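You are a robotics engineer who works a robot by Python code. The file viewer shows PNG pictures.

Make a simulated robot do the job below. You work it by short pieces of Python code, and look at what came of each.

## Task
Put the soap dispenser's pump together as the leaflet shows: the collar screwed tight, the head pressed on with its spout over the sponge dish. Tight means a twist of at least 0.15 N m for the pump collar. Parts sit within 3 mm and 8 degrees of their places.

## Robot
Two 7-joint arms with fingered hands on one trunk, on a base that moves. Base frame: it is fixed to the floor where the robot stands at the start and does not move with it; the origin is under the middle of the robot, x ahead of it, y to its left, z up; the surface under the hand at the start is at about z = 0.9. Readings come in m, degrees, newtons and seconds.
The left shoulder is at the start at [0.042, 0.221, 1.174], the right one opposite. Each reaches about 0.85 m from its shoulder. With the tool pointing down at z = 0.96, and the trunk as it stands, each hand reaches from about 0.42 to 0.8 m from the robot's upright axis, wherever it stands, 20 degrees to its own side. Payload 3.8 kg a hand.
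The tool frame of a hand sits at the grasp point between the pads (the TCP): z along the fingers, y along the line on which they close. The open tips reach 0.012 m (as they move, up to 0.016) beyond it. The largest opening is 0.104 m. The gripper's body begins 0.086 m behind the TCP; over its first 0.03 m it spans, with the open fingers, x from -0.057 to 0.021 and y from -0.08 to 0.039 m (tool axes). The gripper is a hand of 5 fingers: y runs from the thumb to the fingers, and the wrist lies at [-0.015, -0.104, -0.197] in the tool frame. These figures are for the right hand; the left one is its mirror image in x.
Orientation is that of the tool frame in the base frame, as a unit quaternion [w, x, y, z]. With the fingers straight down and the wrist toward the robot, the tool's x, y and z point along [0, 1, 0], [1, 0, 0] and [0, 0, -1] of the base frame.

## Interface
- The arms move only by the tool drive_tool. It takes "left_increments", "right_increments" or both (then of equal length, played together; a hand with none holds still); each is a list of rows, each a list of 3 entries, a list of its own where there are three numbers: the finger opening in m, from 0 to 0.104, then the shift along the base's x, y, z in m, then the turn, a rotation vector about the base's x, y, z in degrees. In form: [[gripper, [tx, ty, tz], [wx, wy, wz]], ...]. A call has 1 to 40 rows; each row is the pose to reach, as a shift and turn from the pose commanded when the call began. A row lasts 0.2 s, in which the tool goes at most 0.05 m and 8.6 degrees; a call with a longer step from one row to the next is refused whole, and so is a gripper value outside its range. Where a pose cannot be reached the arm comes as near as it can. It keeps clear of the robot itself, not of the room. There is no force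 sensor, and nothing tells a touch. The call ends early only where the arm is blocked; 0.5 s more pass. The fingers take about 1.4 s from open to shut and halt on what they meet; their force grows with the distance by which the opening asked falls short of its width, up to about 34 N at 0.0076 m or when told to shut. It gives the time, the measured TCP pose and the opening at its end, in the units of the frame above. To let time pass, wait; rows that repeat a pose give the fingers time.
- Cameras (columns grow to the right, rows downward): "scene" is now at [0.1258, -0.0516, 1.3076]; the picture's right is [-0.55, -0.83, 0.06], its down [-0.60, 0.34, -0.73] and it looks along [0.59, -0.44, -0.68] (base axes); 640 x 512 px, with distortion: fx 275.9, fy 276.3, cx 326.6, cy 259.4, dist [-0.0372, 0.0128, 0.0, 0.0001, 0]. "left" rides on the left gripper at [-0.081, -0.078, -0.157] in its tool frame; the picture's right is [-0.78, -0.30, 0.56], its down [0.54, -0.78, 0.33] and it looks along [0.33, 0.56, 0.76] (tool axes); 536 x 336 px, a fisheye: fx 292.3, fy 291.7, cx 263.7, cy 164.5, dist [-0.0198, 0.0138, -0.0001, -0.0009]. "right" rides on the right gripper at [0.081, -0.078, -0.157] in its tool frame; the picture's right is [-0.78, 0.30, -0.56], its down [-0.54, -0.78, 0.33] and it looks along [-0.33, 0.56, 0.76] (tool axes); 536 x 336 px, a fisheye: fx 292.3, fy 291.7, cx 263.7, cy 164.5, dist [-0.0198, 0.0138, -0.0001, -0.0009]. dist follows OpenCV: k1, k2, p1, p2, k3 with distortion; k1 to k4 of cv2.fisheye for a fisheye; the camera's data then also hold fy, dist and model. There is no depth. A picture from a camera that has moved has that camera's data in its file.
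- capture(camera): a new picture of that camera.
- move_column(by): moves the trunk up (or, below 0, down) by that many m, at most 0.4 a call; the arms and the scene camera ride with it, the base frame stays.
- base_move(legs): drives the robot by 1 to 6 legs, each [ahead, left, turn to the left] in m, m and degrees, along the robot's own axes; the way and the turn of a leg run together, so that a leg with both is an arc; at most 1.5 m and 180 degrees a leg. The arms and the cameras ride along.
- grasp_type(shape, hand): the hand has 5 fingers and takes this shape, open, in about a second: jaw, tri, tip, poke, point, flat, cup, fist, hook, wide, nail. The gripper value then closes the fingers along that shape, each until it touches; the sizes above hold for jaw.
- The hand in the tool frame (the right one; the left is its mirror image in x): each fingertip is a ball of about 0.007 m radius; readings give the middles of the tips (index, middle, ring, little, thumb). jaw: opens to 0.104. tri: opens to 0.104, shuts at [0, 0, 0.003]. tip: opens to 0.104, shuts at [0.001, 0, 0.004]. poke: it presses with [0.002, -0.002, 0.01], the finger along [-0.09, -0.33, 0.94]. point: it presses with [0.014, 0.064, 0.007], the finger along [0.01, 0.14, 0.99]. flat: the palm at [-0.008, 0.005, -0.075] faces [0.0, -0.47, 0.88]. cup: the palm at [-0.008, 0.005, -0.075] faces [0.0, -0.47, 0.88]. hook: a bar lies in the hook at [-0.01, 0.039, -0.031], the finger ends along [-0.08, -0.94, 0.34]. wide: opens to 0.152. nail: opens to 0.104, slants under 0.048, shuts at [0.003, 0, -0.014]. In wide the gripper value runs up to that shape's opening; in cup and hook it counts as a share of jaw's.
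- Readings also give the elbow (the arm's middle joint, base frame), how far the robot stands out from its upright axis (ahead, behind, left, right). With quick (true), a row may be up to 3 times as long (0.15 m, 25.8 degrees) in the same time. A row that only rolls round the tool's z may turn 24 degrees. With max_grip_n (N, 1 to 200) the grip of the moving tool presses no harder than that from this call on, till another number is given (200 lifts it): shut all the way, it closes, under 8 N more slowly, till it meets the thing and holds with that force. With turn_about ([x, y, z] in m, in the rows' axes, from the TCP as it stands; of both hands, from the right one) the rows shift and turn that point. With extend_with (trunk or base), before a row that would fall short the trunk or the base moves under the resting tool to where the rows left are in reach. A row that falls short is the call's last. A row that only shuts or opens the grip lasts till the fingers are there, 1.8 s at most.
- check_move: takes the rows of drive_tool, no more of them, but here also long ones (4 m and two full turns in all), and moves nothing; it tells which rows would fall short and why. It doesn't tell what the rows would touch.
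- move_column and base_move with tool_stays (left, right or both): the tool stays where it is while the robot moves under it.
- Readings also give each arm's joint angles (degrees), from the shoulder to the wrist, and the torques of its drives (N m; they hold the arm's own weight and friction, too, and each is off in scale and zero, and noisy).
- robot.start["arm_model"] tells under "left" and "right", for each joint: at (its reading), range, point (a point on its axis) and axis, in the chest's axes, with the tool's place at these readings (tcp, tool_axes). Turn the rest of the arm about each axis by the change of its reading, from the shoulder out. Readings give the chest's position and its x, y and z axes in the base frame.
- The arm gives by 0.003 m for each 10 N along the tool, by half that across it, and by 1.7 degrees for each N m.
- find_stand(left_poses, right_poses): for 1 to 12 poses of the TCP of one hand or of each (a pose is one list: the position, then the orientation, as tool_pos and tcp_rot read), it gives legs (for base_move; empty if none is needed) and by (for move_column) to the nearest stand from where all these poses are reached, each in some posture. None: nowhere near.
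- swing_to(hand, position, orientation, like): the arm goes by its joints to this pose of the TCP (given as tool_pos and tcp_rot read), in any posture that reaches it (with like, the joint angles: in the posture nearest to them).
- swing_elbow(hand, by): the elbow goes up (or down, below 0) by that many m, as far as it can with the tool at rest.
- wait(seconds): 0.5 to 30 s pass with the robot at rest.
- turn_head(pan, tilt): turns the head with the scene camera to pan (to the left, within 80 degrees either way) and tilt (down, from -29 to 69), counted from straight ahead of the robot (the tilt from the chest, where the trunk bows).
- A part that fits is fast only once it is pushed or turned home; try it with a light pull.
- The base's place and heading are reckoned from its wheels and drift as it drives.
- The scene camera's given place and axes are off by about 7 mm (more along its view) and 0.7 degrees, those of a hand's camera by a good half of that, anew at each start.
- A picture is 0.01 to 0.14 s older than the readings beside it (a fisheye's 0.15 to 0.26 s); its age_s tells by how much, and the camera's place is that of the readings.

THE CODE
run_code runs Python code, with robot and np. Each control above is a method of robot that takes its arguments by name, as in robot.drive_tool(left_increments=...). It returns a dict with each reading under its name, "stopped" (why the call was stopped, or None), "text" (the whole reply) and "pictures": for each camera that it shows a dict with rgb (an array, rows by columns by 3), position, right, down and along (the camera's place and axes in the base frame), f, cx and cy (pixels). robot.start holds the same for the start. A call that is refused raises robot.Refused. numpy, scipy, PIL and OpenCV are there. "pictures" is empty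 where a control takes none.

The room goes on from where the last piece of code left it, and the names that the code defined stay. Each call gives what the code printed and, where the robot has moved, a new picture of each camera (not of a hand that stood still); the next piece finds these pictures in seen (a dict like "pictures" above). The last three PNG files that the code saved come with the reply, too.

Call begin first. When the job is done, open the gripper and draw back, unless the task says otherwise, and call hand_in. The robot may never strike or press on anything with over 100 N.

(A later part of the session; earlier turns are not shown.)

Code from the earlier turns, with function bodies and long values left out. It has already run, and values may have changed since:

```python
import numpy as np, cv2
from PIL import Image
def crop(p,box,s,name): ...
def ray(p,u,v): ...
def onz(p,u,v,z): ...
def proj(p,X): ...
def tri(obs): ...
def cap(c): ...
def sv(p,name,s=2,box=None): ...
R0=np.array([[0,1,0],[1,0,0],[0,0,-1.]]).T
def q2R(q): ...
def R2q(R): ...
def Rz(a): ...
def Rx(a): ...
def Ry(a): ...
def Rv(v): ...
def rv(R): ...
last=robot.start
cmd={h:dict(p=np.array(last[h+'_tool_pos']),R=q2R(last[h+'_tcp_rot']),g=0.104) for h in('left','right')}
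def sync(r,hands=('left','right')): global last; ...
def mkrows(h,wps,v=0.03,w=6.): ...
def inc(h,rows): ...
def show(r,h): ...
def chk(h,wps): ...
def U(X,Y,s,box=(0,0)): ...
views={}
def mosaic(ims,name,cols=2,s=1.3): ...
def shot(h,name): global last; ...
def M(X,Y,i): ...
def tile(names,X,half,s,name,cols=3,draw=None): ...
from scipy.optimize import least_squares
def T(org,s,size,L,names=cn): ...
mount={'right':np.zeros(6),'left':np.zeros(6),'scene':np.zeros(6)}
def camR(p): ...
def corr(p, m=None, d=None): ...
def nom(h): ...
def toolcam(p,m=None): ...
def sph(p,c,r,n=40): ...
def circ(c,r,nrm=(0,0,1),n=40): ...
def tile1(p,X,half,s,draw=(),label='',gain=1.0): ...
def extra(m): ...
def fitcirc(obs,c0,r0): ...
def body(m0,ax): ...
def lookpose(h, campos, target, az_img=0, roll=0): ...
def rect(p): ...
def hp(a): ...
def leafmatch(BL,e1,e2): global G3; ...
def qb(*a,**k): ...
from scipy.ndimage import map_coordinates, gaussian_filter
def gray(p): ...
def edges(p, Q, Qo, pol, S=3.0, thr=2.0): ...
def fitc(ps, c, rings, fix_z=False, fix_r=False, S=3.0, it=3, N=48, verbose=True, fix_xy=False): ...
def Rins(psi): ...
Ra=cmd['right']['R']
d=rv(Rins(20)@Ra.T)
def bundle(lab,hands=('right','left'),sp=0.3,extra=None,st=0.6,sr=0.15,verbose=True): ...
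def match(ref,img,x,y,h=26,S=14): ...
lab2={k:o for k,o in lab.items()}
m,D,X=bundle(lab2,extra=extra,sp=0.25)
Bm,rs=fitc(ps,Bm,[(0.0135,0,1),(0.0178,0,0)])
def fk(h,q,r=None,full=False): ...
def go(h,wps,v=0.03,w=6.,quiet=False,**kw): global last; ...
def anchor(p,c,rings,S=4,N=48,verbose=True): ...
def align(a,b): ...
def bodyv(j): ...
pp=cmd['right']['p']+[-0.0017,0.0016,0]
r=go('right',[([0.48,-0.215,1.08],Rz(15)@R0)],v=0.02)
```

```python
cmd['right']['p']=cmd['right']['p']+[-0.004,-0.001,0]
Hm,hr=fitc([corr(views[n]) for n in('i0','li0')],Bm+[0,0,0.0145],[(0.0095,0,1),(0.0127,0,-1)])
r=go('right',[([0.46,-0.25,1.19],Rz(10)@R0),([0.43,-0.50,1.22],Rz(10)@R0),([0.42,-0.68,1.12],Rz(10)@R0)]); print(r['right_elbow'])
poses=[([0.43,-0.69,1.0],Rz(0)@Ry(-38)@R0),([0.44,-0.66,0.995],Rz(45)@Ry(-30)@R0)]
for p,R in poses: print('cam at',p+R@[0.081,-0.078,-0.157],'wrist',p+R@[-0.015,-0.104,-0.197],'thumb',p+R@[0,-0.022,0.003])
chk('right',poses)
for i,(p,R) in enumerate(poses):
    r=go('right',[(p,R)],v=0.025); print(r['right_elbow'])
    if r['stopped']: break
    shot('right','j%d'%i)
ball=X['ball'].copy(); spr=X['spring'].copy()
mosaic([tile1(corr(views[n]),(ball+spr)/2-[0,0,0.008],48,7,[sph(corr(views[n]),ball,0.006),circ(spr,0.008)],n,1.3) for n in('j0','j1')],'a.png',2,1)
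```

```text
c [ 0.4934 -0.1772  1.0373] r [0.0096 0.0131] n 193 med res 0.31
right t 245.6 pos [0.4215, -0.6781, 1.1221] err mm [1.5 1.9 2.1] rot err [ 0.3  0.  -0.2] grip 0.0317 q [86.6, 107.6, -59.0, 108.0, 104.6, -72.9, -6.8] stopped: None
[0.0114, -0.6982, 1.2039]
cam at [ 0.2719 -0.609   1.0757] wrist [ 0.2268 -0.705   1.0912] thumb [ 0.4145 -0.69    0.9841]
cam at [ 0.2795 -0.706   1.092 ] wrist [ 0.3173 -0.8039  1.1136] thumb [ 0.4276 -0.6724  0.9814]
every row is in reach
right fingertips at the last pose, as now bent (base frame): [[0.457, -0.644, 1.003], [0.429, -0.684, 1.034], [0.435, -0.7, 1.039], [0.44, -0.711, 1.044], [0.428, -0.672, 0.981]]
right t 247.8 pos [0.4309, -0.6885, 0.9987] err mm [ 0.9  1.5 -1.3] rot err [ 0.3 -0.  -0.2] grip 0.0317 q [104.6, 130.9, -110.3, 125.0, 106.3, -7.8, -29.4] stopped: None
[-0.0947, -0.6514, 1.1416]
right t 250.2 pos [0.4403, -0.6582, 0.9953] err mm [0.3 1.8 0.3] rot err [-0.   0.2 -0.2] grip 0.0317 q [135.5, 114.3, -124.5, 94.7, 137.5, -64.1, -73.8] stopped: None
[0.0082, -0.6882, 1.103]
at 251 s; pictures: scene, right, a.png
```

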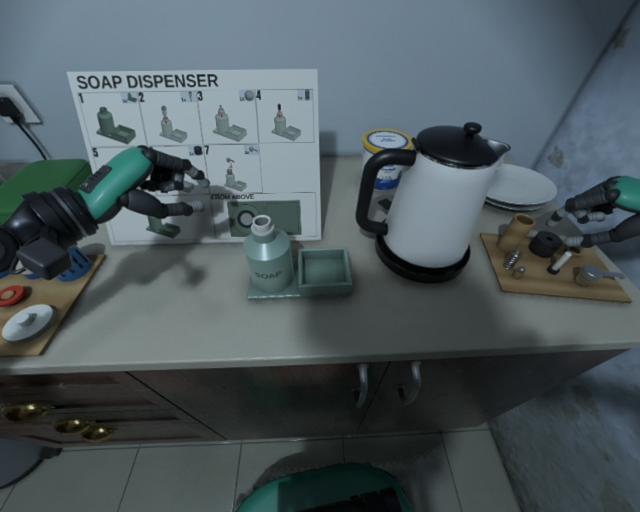

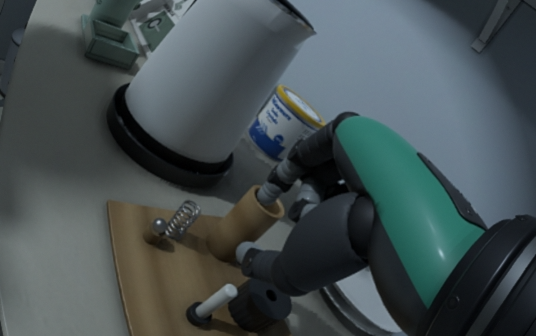

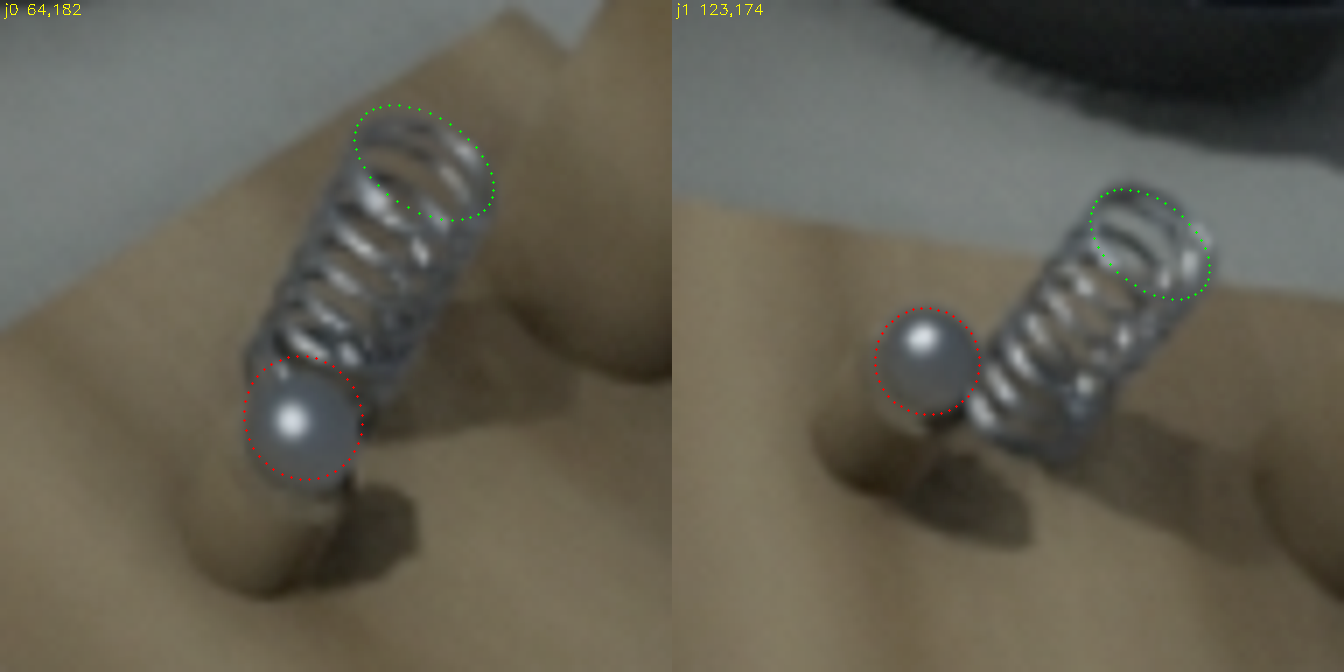

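```python
lab2['ball']['j0']=U(303,428,7,(64,182)); lab2['ball']['j1']=U(256,362,7,(123,174))
lab2['spring']['j0']=U(424,170,7,(64,182)); lab2['spring']['j1']=U(482,241,7,(123,174))
m,D,X=bundle(lab2,extra=extra,sp=0.25,verbose=False)
mount['right']=m['right'].copy(); mount['left']=m['left'].copy()
for n in D: views[n]['d']=D[n]
ball=X['ball'].copy(); spr=X['spring'].copy(); print(ball,spr,X['piston'],X['hole'],X['head'],D['j0'],D['j1'])
zb=0.907
ims=[tile1(corr(views[n]),(ball+spr)/2-[0,0,0.008],48,7,[sph(corr(views[n]),ball,0.006),circ(spr,0.0082),circ(ball-[0,0,0.0045],0.007),circ([ball[0],ball[1],zb],0.007),circ([spr[0],spr[1],zb],0.0082)],n,1.3) for n in('j0','j1')]
K=np.array([0.517,-0.478,0])
ims+=[tile1(corr(views[n]),c,168,2,[circ(K+[0,0,0.915],0.085),circ(K+[0,0,0.96],0.072),circ(K+[0,0,1.1],0.058)],n,1.3) for n,c in(('j1',(200,130)),('c0',(130,130)))]
mosaic(ims,'a.png',2,1)
```

```text
right mount [ 1.59 -1.05  3.17  0.16 -0.17  0.53] +- [0.38 0.4  0.6  0.09 0.09 0.09]
left mount [ 1.5   0.6  -3.1  -0.14  0.07 -0.15] +- [0.95 0.95 0.81 0.14 0.14 0.11]
[ 0.4219 -0.6095  0.9269] [ 0.4467 -0.6083  0.9439] [ 0.4204 -0.6833  0.9573] [ 0.4739 -0.701   0.9386] [ 0.391  -0.7193  0.937 ] [ 0.1989  0.1807  0.2731  0.033  -0.081   0.0229] [-0.0493 -0.0086 -0.2398 -0.0224  0.0563 -0.0011]
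at 251 s; pictures: a.png
```

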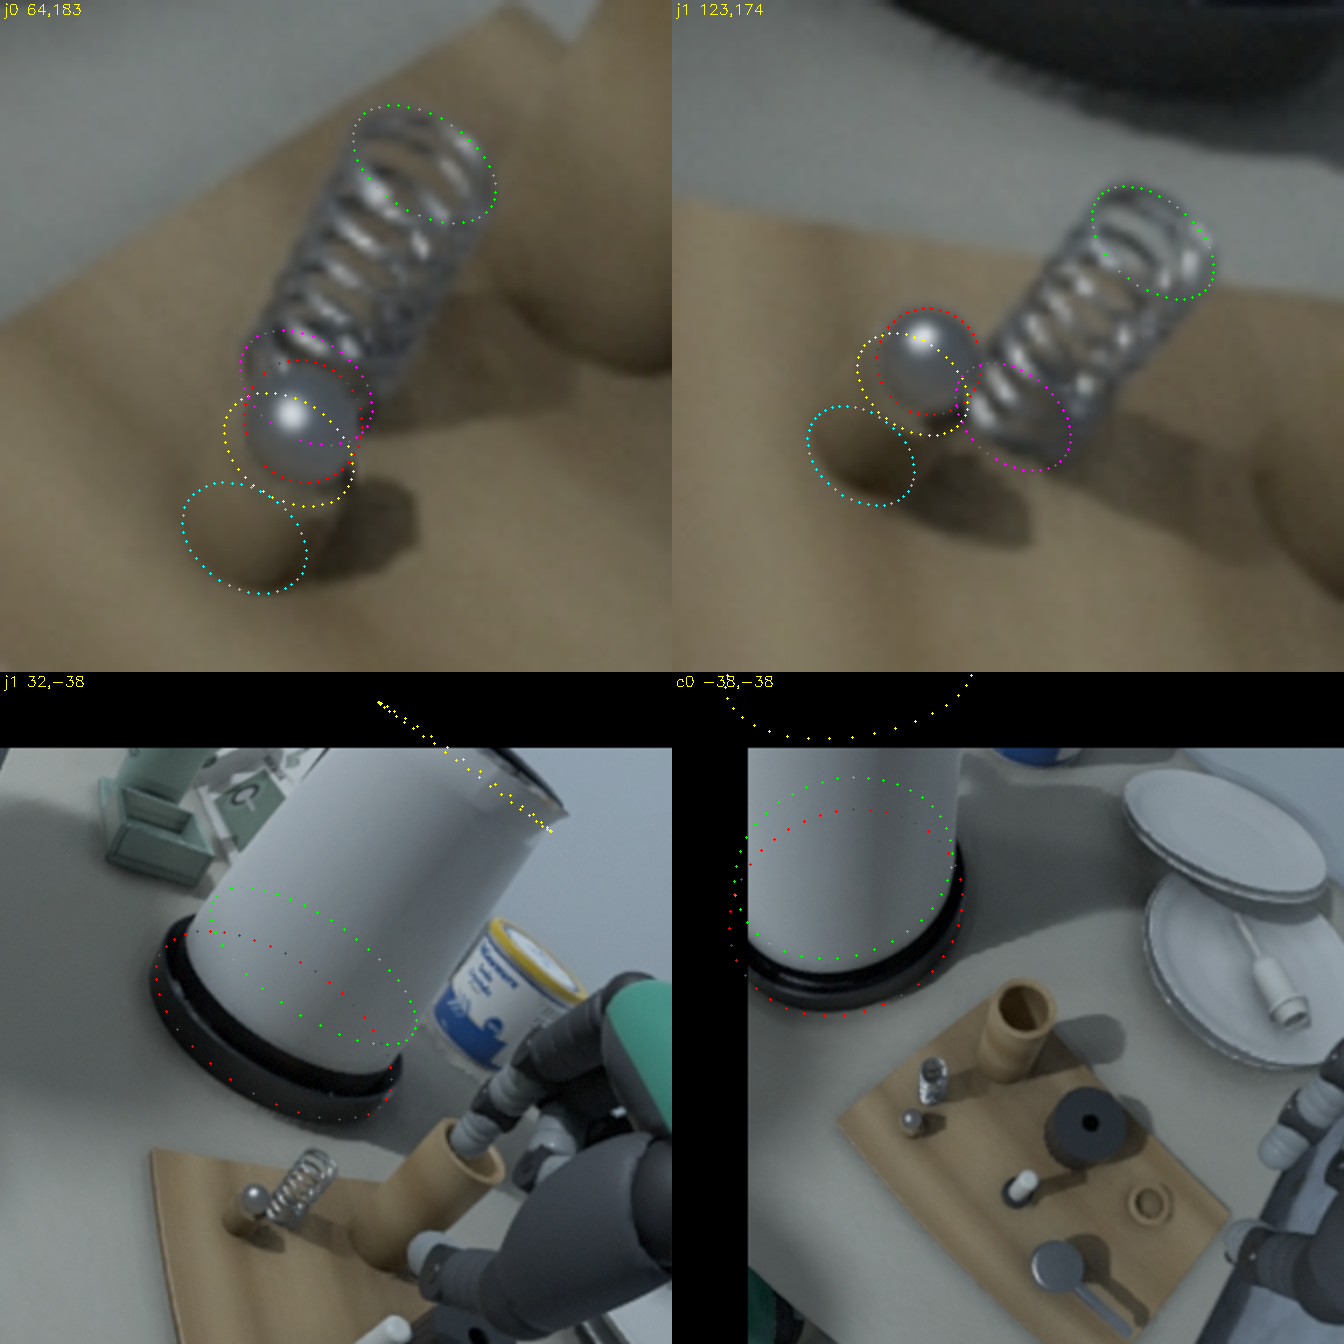

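```python
Rb=Rz(85)@Rx(-12)@R0; PC=np.array([0.0005,-0.0005,0.0037])
Tb=ball-Rb@PC; print(Tb,'cam',Tb+Rb@[0.081,-0.078,-0.157],'wrist',Tb+Rb@[-0.015,-0.104,-0.197])
path=[([0.42,-0.64,1.02],Rz(60)@Ry(-10)@R0,0.022),(Tb-0.07*Rb[:,2],Rb),(Tb-0.025*Rb[:,2],Rb)]
rr=chk('right',path+[(Tb,Rb)])
if 'every row' in rr['text']:
    for wp in path:
        r=go('right',[wp],v=0.015); print(r['right_elbow'])
        if r['stopped']: break
    p=shot('right','k0'); q=corr(p); print(p['tips'][[0,4]].tolist(),'ball in tool',p['tR'].T@(ball-p['tp']))
    Image.fromarray(tile1(q,ball,60,7,[sph(q,ball,0.006),circ(spr,0.0082)],'',1.3)).save('a.png')
```

```text
[ 0.4216 -0.609   0.9307] cam [ 0.3034 -0.6769  1.0674] wrist [ 0.3864 -0.7103  1.1265]
every row is in reach
right fingertips at the last pose, as now bent (base frame): [[0.426, -0.586, 0.927], [0.422, -0.612, 0.979], [0.436, -0.616, 0.99], [0.445, -0.618, 0.998], [0.422, -0.631, 0.928]]
right t 252.2 pos [0.4213, -0.6401, 1.0199] err mm [ 1.3 -0.1 -0.1] rot err [ 0.4  0.1 -0.5] grip 0.0236 q [130.9, 103.4, -114.8, 96.1, 126.2, -79.6, -65.8] stopped: None
[0.045, -0.6998, 1.1407]
right t 253.8 pos [0.4091, -0.6072, 0.9994] err mm [2.  0.5 0.3] rot err [ 0.2  0.2 -0.2] grip 0.0238 q [133.4, 102.8, -118.9, 105.2, 119.7, -82.8, -84.2] stopped: None
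[0.0493, -0.7068, 1.1455]
right t 255.0 pos [0.4175, -0.6075, 0.954] err mm [ 1.   1.  -1.1] rot err [ 0.3  0.4 -0.3] grip 0.0238 q [129.4, 101.3, -123.4, 103.5, 120.0, -75.8, -89.1] stopped: None
[0.0544, -0.7046, 1.1478]
[[0.0009, 0.0186, 0.0036], [-0.0003, -0.0188, 0.0029]] ball in tool [ 0.0013 -0.0017  0.0277]
at 255 s; pictures: scene, right, a.png
```

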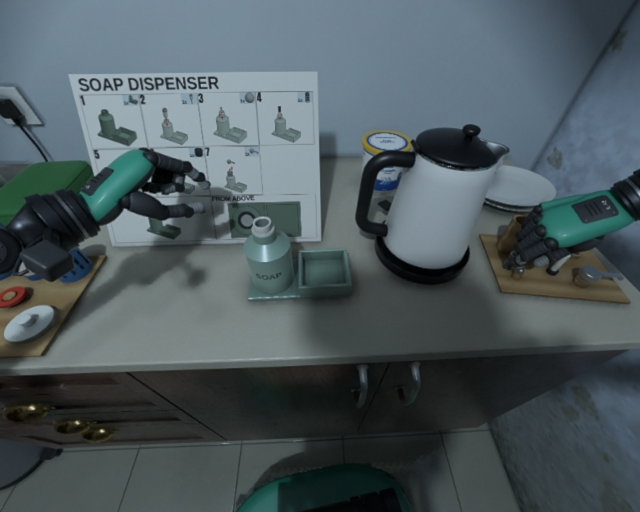

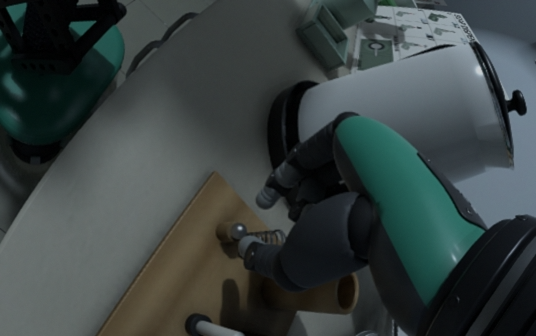

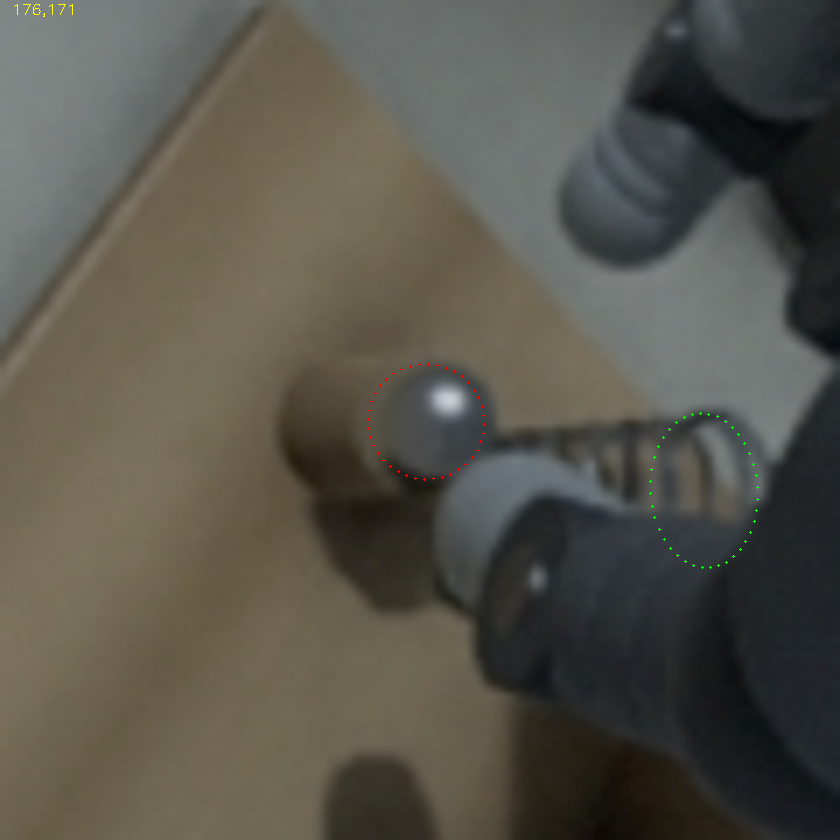

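```python
def fitball(q,c,r=0.006,S=3):
    # pixel centre of a ball by its outline
    dv=c-q['position']; dv/=np.linalg.norm(dv); a=np.cross(dv,[0.1,0.2,1.]);a/=np.linalg.norm(a); b=np.cross(a,dv); x=np.zeros(2)
    rgb=q['rgb'].astype(float); q=dict(q); q['g']=gaussian_filter(8*(rgb[...,2]-rgb[...,0]),0.7)
    for k in range(3):
        cc=c+(a*x[0]+b*x[1])/1000; e,n,ok=edges(q,sph(q,cc,r),sph(q,cc,r*1.05),-1,S if k==0 else 2,thr=8)
        s=least_squares(lambda x: np.sum((proj(q,sph(q,c+(a*x[0]+b*x[1])/1000,r))-e)*n,1)[ok],x,loss='cauchy',f_scale=0.4); x=s.x
    return c+(a*x[0]+b*x[1])/1000
def intool(p,W):
    # world point seen in corr(p) -> tool frame through the camera mount
    q=corr(p); t=toolcam(p); return t['position']+camR(t)@(camR(q).T@(W-q['position']))
p=views['k0']; bw=fitball(corr(p),ball); bt=intool(p,bw); print(bw,bt)
Tn=cmd['right']['p']+Rb@(bt-PC); print(Tn,Tb)
r=go('right',[(Tn,Rb)],v=0.006)
p=shot('right','k1'); q=corr(p); bw=fitball(q,ball); bt=intool(p,bw); print(p['tips'][[0,4]].tolist(),bw,'ball in tool',bt,p['tR'].T@(ball-p['tp']))
t=toolcam(p)
mosaic([tile1(q,ball,42,8,[sph(q,bw,0.006)],'',1.3),tile1(t,PC,42,8,[sph(t,PC,0.006),sph(t,p['tips'][0],0.007),sph(t,p['tips'][4],0.007)],'',1.3)],'a.png',2,1)
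```

```text
[ 0.423  -0.6093  0.9278] [-0.0004 -0.0027  0.028 ]
[ 0.4221 -0.6112  0.9316] [ 0.4216 -0.609   0.9307]
right t 256.8 pos [0.4251, -0.6092, 0.9317] err mm [3.  2.  0.1] rot err [ 0.2  0.3 -0.3] grip 0.0238 q [127.5, 99.4, -125.9, 101.5, 121.2, -72.2, -92.2] stopped: None
[[0.0009, 0.0186, 0.0036], [-0.0003, -0.0188, 0.0029]] [ 0.4215 -0.6093  0.9267] ball in tool [ 0.0013 -0.0012  0.0042] [ 0.0038 -0.0006  0.0037]
at 257 s; pictures: scene, right, a.png
```

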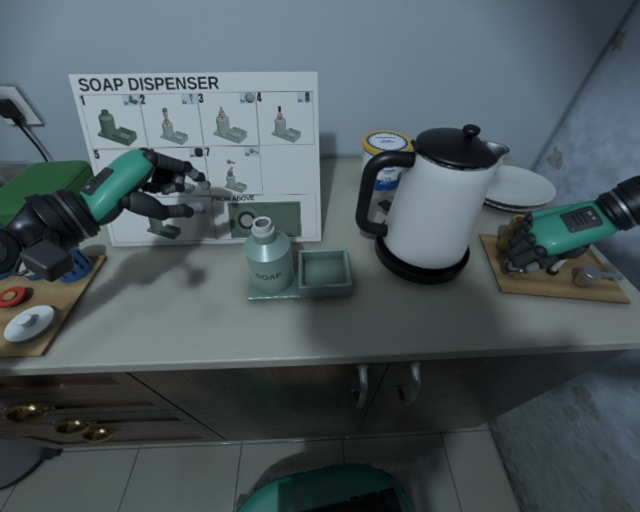

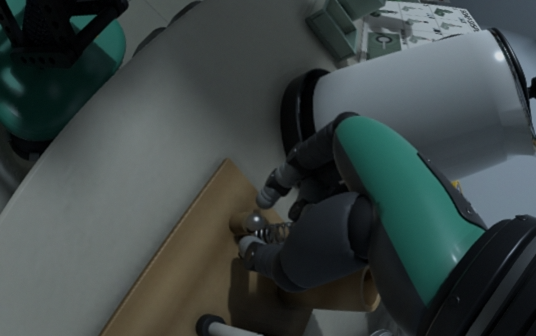

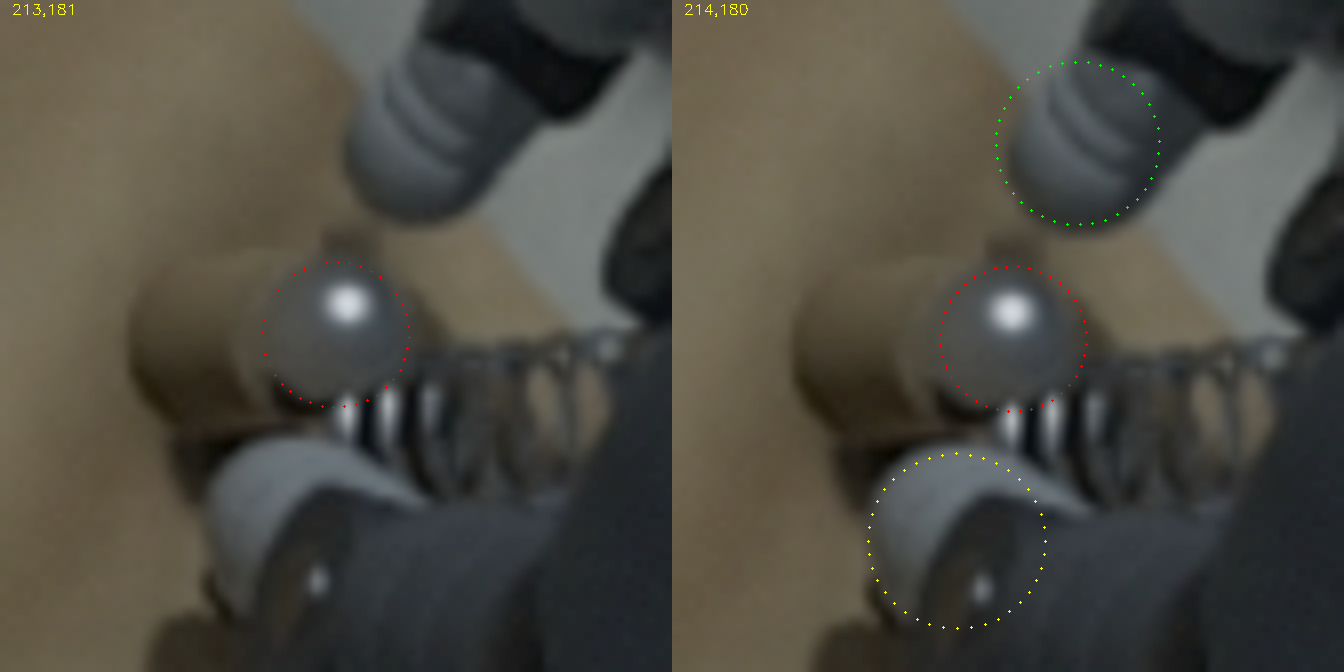

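```python
r=go('right',[(cmd['right']['p']+Rb@[0.0013,-0.0005,0.0005],None,0.018),(None,)])
def ballcheck(n):
    p=shot('right',n); q=corr(p); bw=fitball(q,ball); bt=intool(p,bw); print(p['tips'][[0,4]].tolist(),bw,'ball in tool',bt,p['tR'].T@(ball-p['tp']))
    t=toolcam(p)
    mosaic([tile1(t,PC,42,8,[],'',1.3),tile1(t,PC,42,8,[sph(t,PC,0.006),sph(t,p['tips'][0],0.007),sph(t,p['tips'][4],0.007)],'',1.3)],'a.png',2,1)
ballcheck('k2')
```

```text
right t 258.2 pos [0.4228, -0.6083, 0.9312] err mm [1.9 3.3 0.4] rot err [ 0.2  0.3 -0.3] grip 0.0165 q [127.4, 99.9, -125.7, 101.9, 120.9, -72.3, -92.1] stopped: None
[[0.0006, 0.0165, 0.0038], [0.0001, -0.0169, 0.003]] [ 0.4217 -0.6093  0.9269] ball in tool [-0.0012 -0.001   0.0054] [ 0.0017 -0.0013  0.0041]
at 259 s; pictures: scene, right, a.png
```

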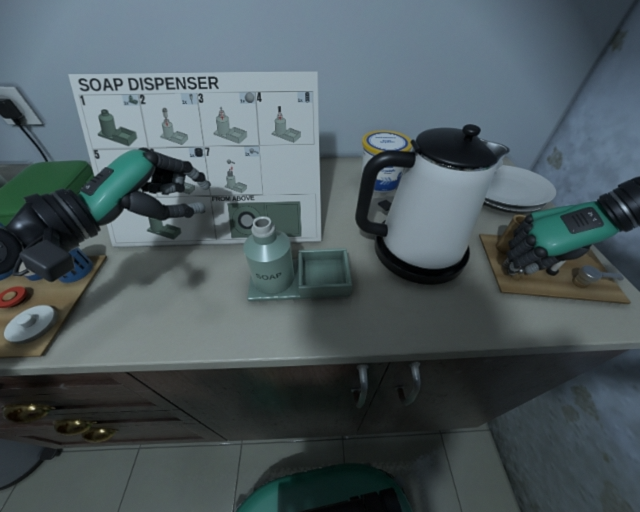

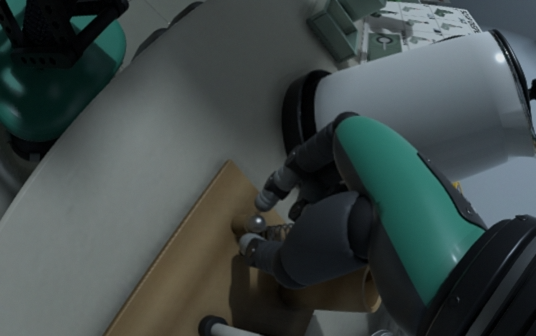

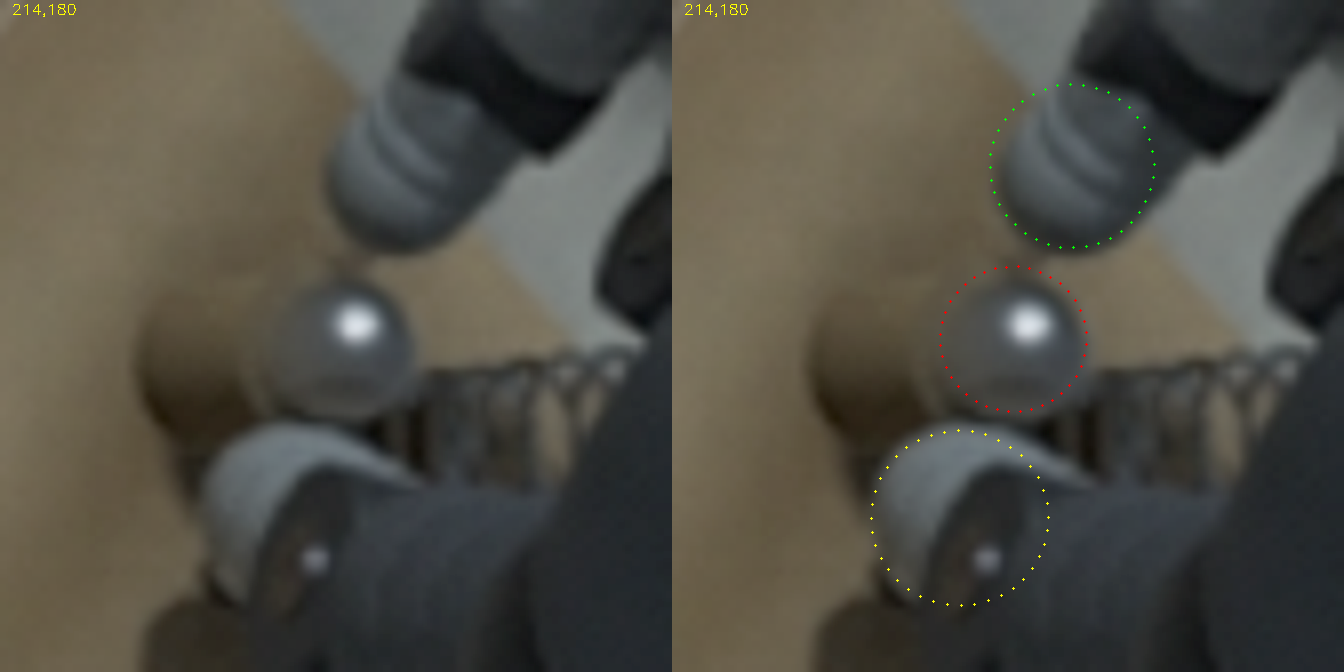

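```python
r=go('right',[(cmd['right']['p']+Rb@(0.0008*np.array([-0.42,0.2,0.82])),),(None,)])
r=go('right',[(None,None,0.0),(None,),(None,)],max_grip_n=3)
p=shot('right','k3'); print(p['tips'][[0,4]].tolist(),last['right_grip_width'])
r=go('right',[(cmd['right']['p']+[0,0,0.006],)],v=0.003)
p=shot('right','k4'); print(p['tips'][[0,4]].tolist(),last['right_grip_width'])
robot.wait(seconds=3)
p=shot('right','k5'); print(p['tips'][[0,4]].tolist(),last['right_grip_width'])
mosaic([tile1(toolcam(views[n]),PC,36,6,[],n,1.3) for n in('k3','k4','k5')],'a.png',3,1)
```

```text
right t 259.2 pos [0.423, -0.6096, 0.9301] err mm [ 1.6  1.9 -0.1] rot err [ 0.2  0.2 -0.3] grip 0.0164 q [127.3, 99.6, -126.0, 101.6, 121.2, -71.9, -92.3] stopped: None
right t 260.4 pos [0.4229, -0.6094, 0.9302] err mm [ 1.5  2.1 -0. ] rot err [ 0.2  0.2 -0.3] grip 0.0078 q [127.3, 99.6, -126.0, 101.6, 121.1, -72.0, -92.3] stopped: None
[[0.0011, 0.0092, 0.004], [-0.0001, -0.0135, 0.0034]] 0.0079
right t 261.7 pos [0.4229, -0.6112, 0.9363] err mm [1.5 0.3 0.1] rot err [ 0.2  0.2 -0.3] grip 0.0079 q [127.5, 99.8, -125.0, 101.7, 121.1, -72.9, -91.8] stopped: None
[[0.0011, 0.0092, 0.004], [-0.0001, -0.0135, 0.0034]] 0.0079
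[[0.0011, 0.0092, 0.004], [0.0008, -0.0135, 0.0031]] 0.0075
at 266 s; pictures: scene, right, a.png
```

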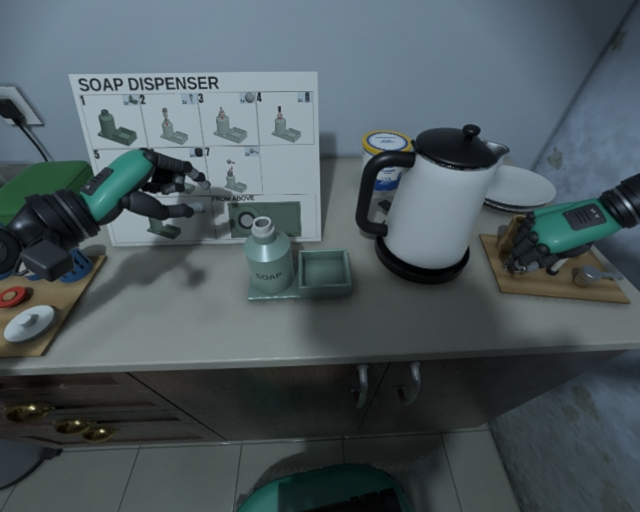

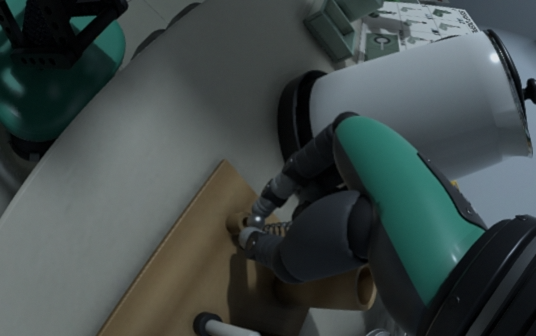

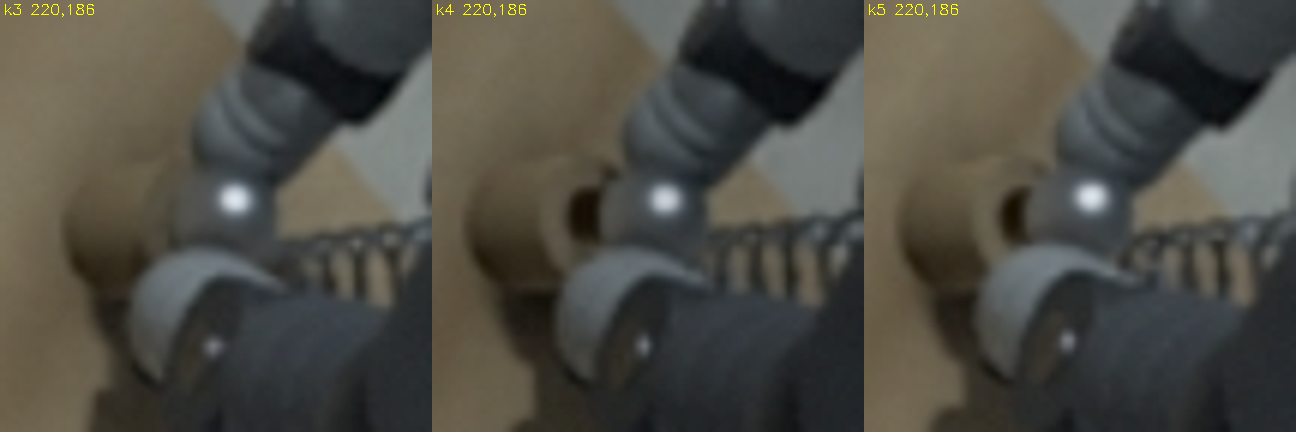

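```python
r=go('right',[(cmd['right']['p']+[0,0,-0.004],)],v=0.004)
p=shot('right','k6'); print(p['tips'][[0,4]].tolist(),last['right_grip_width'])
robot.wait(seconds=1.0)
p=shot('right','k7'); print(p['tips'][[0,4]].tolist(),last['right_grip_width'])
mosaic([tile1(toolcam(views[n]),PC,27,8,[],n,1.3) for n in('k3','k4','k5','k6','k7')],'a.png',3,1)
```

```text
right t 266.3 pos [0.4229, -0.6103, 0.9322] err mm [ 1.5  1.2 -0. ] rot err [ 0.3  0.4 -0.2] grip 0.0075 q [127.1, 99.6, -125.5, 101.4, 121.3, -72.3, -92.3] stopped: None
[[0.0011, 0.0092, 0.004], [0.0008, -0.0135, 0.0031]] 0.0075
[[0.0011, 0.0092, 0.004], [0.0008, -0.0135, 0.0031]] 0.0075
at 268 s; pictures: scene, right, a.png
```

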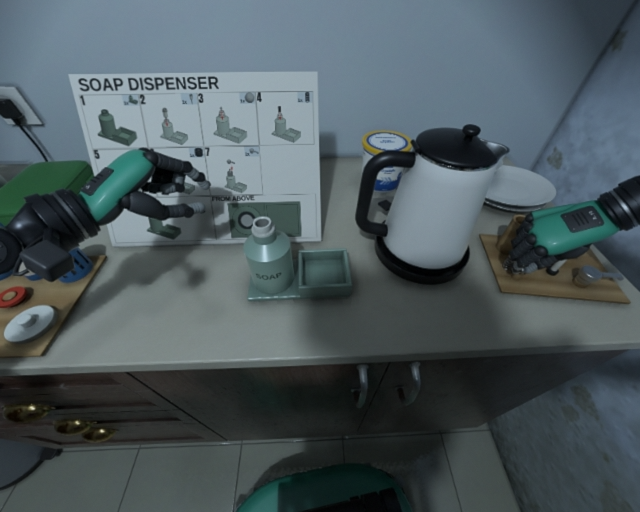

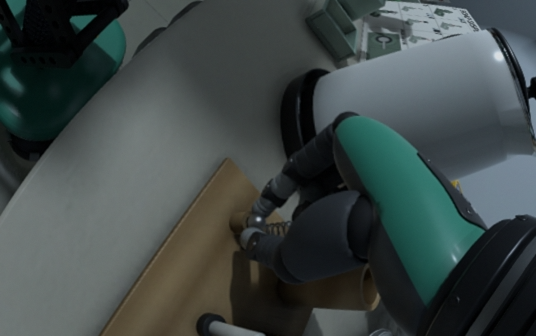

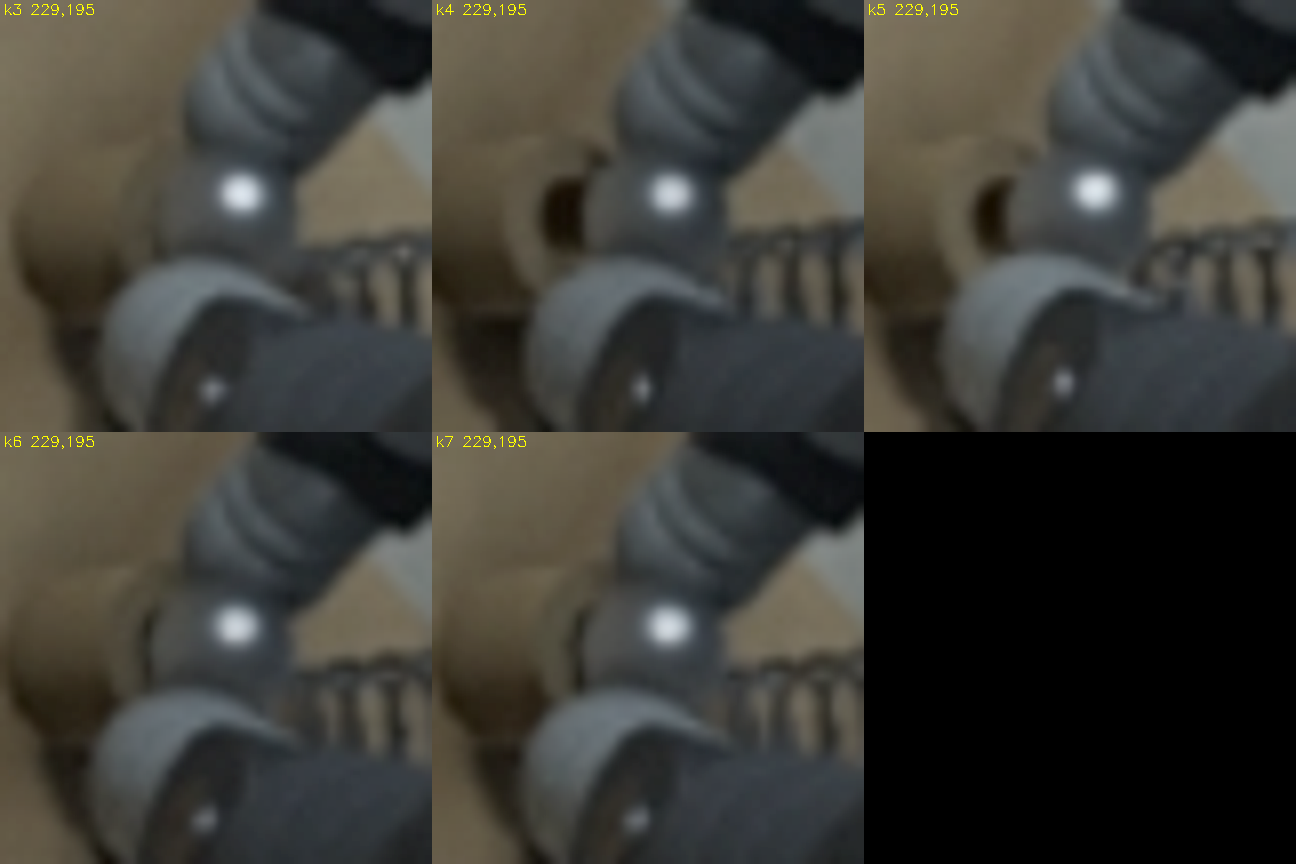

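```python
def hl(p,c,h=7):
    g=p['rgb'].astype(float).mean(2); u,v=int(round(c[0])),int(round(c[1])); w=g[v-h:v+h+1,u-h:u+h+1]; w=np.maximum(w-(w.max()*0.6+np.median(w)*0.4),0)
    yy,xx=np.mgrid[v-h:v+h+1,u-h:u+h+1]; return np.round([(w*xx).sum()/w.sum(),(w*yy).sum()/w.sum()],2)
for n in('k3','k4','k5','k6','k7'): print(n,hl(views[n],(258,219)),hl(views[n],(254,243),3))
for i in range(4):
    robot.wait(seconds=1.5); p=shot('right','k%d'%(8+i)); print(last['time_s'],hl(p,(258,219)),hl(p,(254,243),3),last['right_grip_width'])
    if abs(hl(p,(258,219))[0]-258.2)>2: break
```

```text
k3 [258.69 218.79] [255.14 243.24]
k4 [258.36 218.84] [255.   243.17]
k5 [257.36 218.32] [253.47 242.31]
k6 [258.04 218.91] [254.32 243.  ]
k7 [258.04 218.92] [254.31 243.01]
270.3 [258.04 218.93] [254.31 243.01] 0.0075
272.4 [258.04 218.93] [254.35 243.  ] 0.0075
274.4 [258.53 219.39] [254.99 243.68] 0.0083
276.4 [258.98 218.35] [254.99 243.91] 0.0105
at 276 s; pictures: scene, right
```

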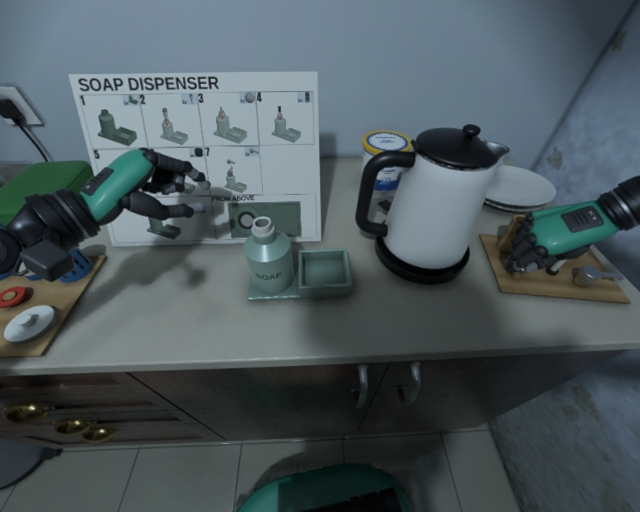

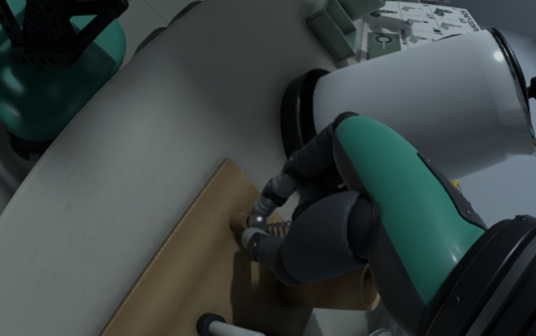

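```python
for i in range(6):
    robot.wait(seconds=1.0); p=shot('right','k%d'%(12+i)); print(last['time_s'],hl(p,(258,219)),hl(p,(255,244),3),last['right_grip_width'],p['tips'][[0,4]].tolist())
mosaic([tile1(toolcam(views[n]),PC,27,8,[],n,1.3) for n in('k7','k11','k12','k14','k16','k17')],'a.png',3,1)
```

```text
277.9 [258.09 218.86] [254.52 242.02] 0.0078 [[0.0011, 0.0092, 0.004], [0.0011, -0.0135, 0.0031]]
279.4 [258.1  218.86] [254.54 242.02] 0.0078 [[0.0011, 0.0092, 0.004], [0.0011, -0.0135, 0.0031]]
280.9 [258.1  218.85] [254.52 242.06] 0.0078 [[0.0011, 0.0092, 0.004], [0.0011, -0.0135, 0.0031]]
282.4 [258.09 218.86] [254.54 242.  ] 0.0078 [[0.0011, 0.0092, 0.004], [0.0011, -0.0135, 0.0031]]
283.9 [258.72 218.2 ] [255.   243.01] 0.0096 [[0.0011, 0.0092, 0.004], [0.0003, -0.0127, 0.0025]]
285.4 [258.72 218.2 ] [255.   243.04] 0.0096 [[0.0011, 0.0092, 0.004], [0.0003, -0.0127, 0.0025]]
at 285 s; pictures: scene, a.png
```

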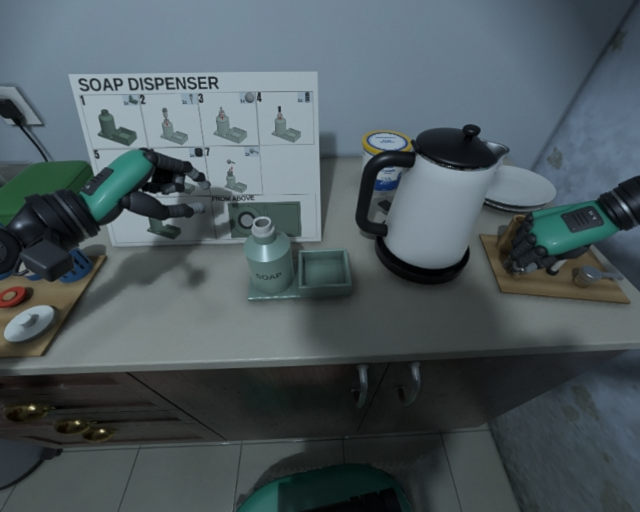

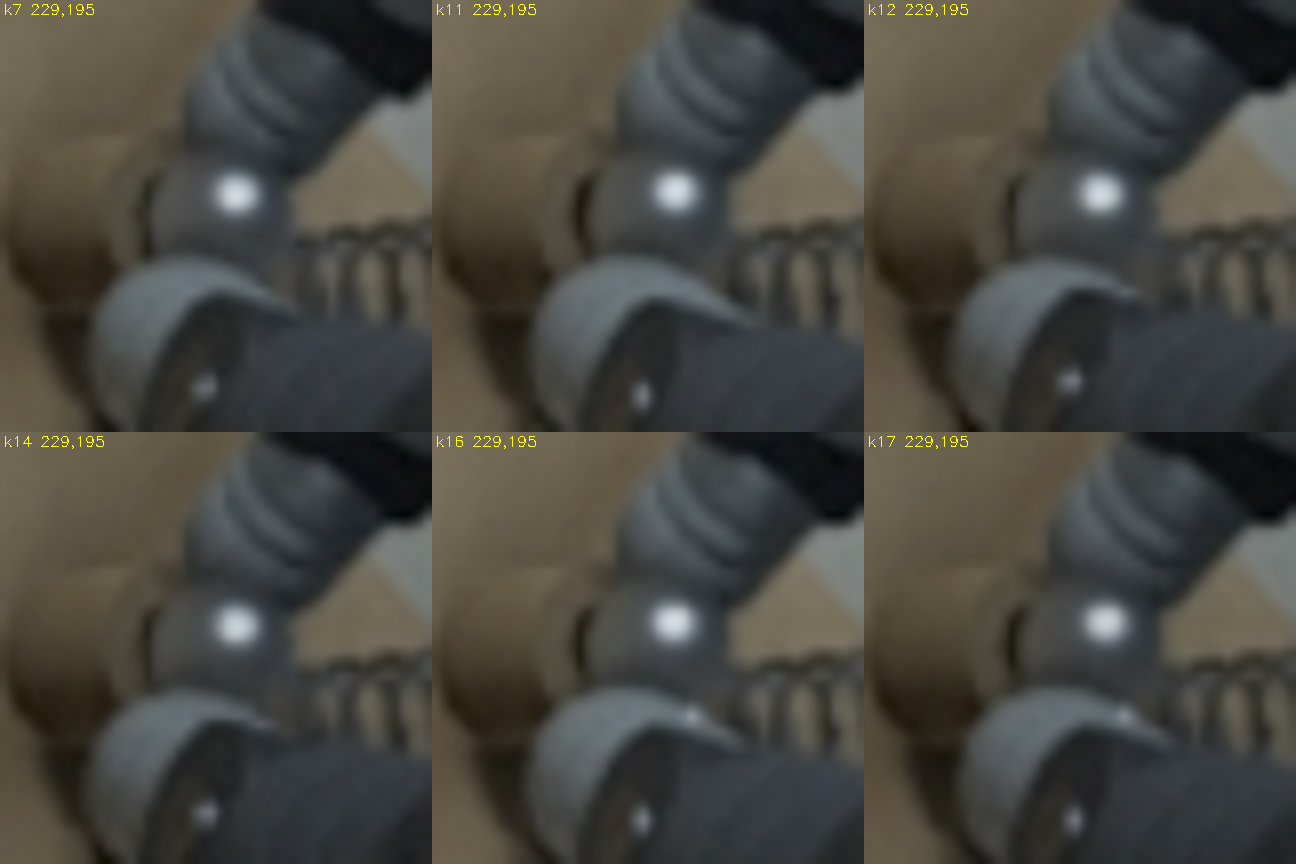

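```python
Rd=Rz(33)@R0; BT=np.array([0.0005,-0.002,0.0040])
Td=Hm+[0,0,0.030]-Rd@BT
path=[([0.42,-0.61,1.0],),([0.41,-0.63,1.10],Rz(55)@R0),([0.43,-0.58,1.19],Rd),([0.45,-0.33,1.19],),(Td+[0,0,0.07],),(Td,)]
rr=chk('right',path)
if 'every row' in rr['text']:
    r=go('right',path[:1],v=0.015); print(r['right_elbow'])
    for wp in path[1:]:
        r=go('right',[wp],v=0.03); print(r['right_elbow'])
        if r['stopped'] or r['right_grip_width']<0.004: break
    shot('right','m0'); shot('left','lm0')
    HR=[(0.0096,0,1),(0.0131,0,-1)]
    qr=anchor(views['m0'],Hm,HR); ql=anchor(views['lm0'],Hm,HR)
    mosaic([tile1(q,Hm+[0,0,0.015],48,7,[circ(Hm,hr[0]),sph(q,Hm+[0,0,0.03],0.006)],'',1.2) for q in(qr,ql)],'a.png',2,1)
```

```text
every row is in reach
right fingertips at the last pose, as now bent (base frame): [[0.505, -0.169, 1.068], [0.498, -0.184, 1.125], [0.505, -0.2, 1.133], [0.511, -0.211, 1.138], [0.486, -0.183, 1.069]]
right t 286.8 pos [0.4221, -0.6085, 1.0004] err mm [2.1 1.5 0.4] rot err [ 0.3  0.3 -0.2] grip 0.0096 q [129.1, 99.9, -116.1, 102.9, 121.6, -81.1, -85.2] stopped: None
[0.0598, -0.7049, 1.1551]
right t 288.5 pos [0.4128, -0.629, 1.099] err mm [ 2.8  1.  -1. ] rot err [ 0.3  0.  -0.5] grip 0.0096 q [131.1, 98.8, -101.4, 100.9, 117.7, -89.0, -46.2] stopped: None
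[0.063, -0.7062, 1.1669]
right t 289.8 pos [0.4347, -0.5773, 1.1891] err mm [ 4.7  2.7 -0.9] rot err [ 0.1 -0.1 -0.2] grip 0.0096 q [133.7, 90.9, -91.2, 106.1, 109.4, -88.7, -11.6] stopped: None
[0.0941, -0.7047, 1.1925]
right t 292.3 pos [0.4503, -0.3279, 1.1889] err mm [ 0.3  2.1 -1.1] rot err [ 0.   0.  -0.1] grip 0.0096 q [136.3, 62.4, -96.0, 119.9, 104.2, -73.0, 28.4] stopped: None
[0.2001, -0.6549, 1.2806]
right t 294.2 pos [0.496, -0.1771, 1.1403] err mm [ 0.6 -0.5 -1. ] rot err [ 0.1 -0.1 -0.1] grip 0.0096 q [130.8, 33.5, -100.4, 107.8, 94.8, -62.4, 45.1] stopped: None
[0.2911, -0.5473, 1.3219]
right t 295.2 pos [0.4971, -0.1736, 1.0699] err mm [ 1.7  3.  -1.4] rot err [ 0.   0.  -0.1] grip 0.0096 q [126.6, 33.4, -107.0, 112.9, 84.9, -55.2, 52.1] stopped: None
[0.2968, -0.5488, 1.3018]
anchor shift mm (lateral, up) [-2.35 -0.97] n 74 med 0.4
anchor shift mm (lateral, up) [-0.08 -0.08] n 92 med 0.31
at 296 s; pictures: scene, right, a.png
```

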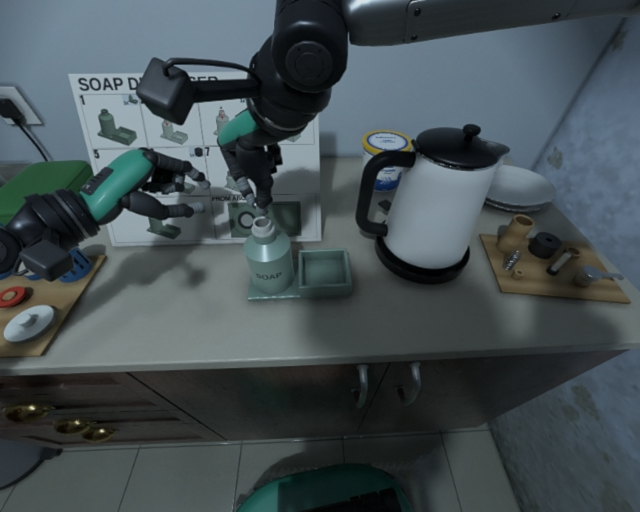

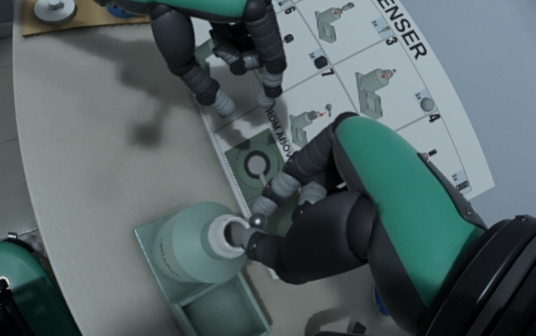

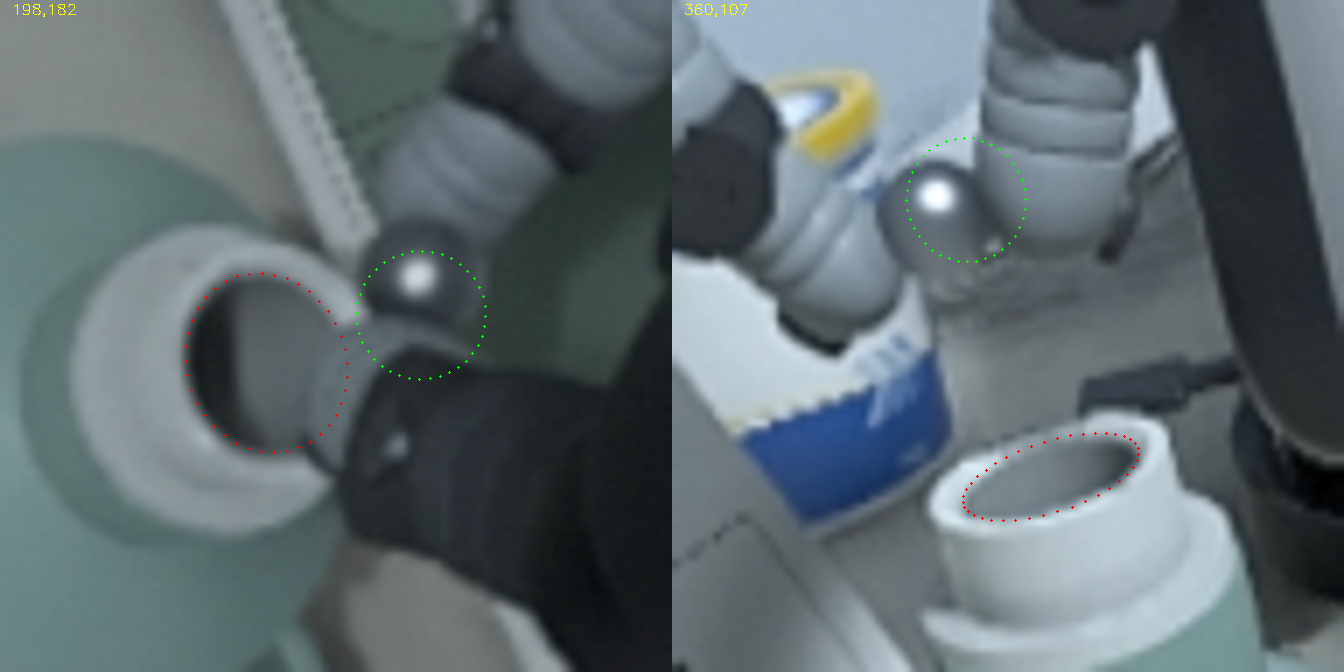

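```python
bw,e=tri([(qr,*U(420,280,7,(198,182))),(ql,*U(271,223,7,(360,107)))]); print(bw-Hm,e)
pp=cmd['right']['p']+(Hm+[0,0,0.0095]-bw)
r=go('right',[(pp+[0,0,0.008],),(pp,)],v=0.005)
shot('right','m1'); shot('left','lm1')
qr=corr(views['m1']); ql=anchor(views['lm1'],Hm,HR)
mosaic([tile1(q,Hm+[0,0,0.005],42,8,[circ(Hm,hr[0]),sph(q,Hm+[0,0,0.0095],0.006),circ(Hm,hr[1])],'',1.2) for q in(qr,ql)],'a.png',2,1)
```

```text
[0.0023 0.0024 0.0289] [[-0.3, 0.4], [-0.5, -0.1]]
right t 297.5 pos [0.4937, -0.1783, 1.0519] err mm [ 0.6  0.7 -0. ] rot err [ 0.1 -0.1 -0.1] grip 0.0096 q [125.2, 34.2, -108.1, 114.6, 81.9, -54.1, 53.9] stopped: None
anchor shift mm (lateral, up) [-0.06  0.28] n 63 med 0.4
at 299 s; pictures: scene, right, a.png
```

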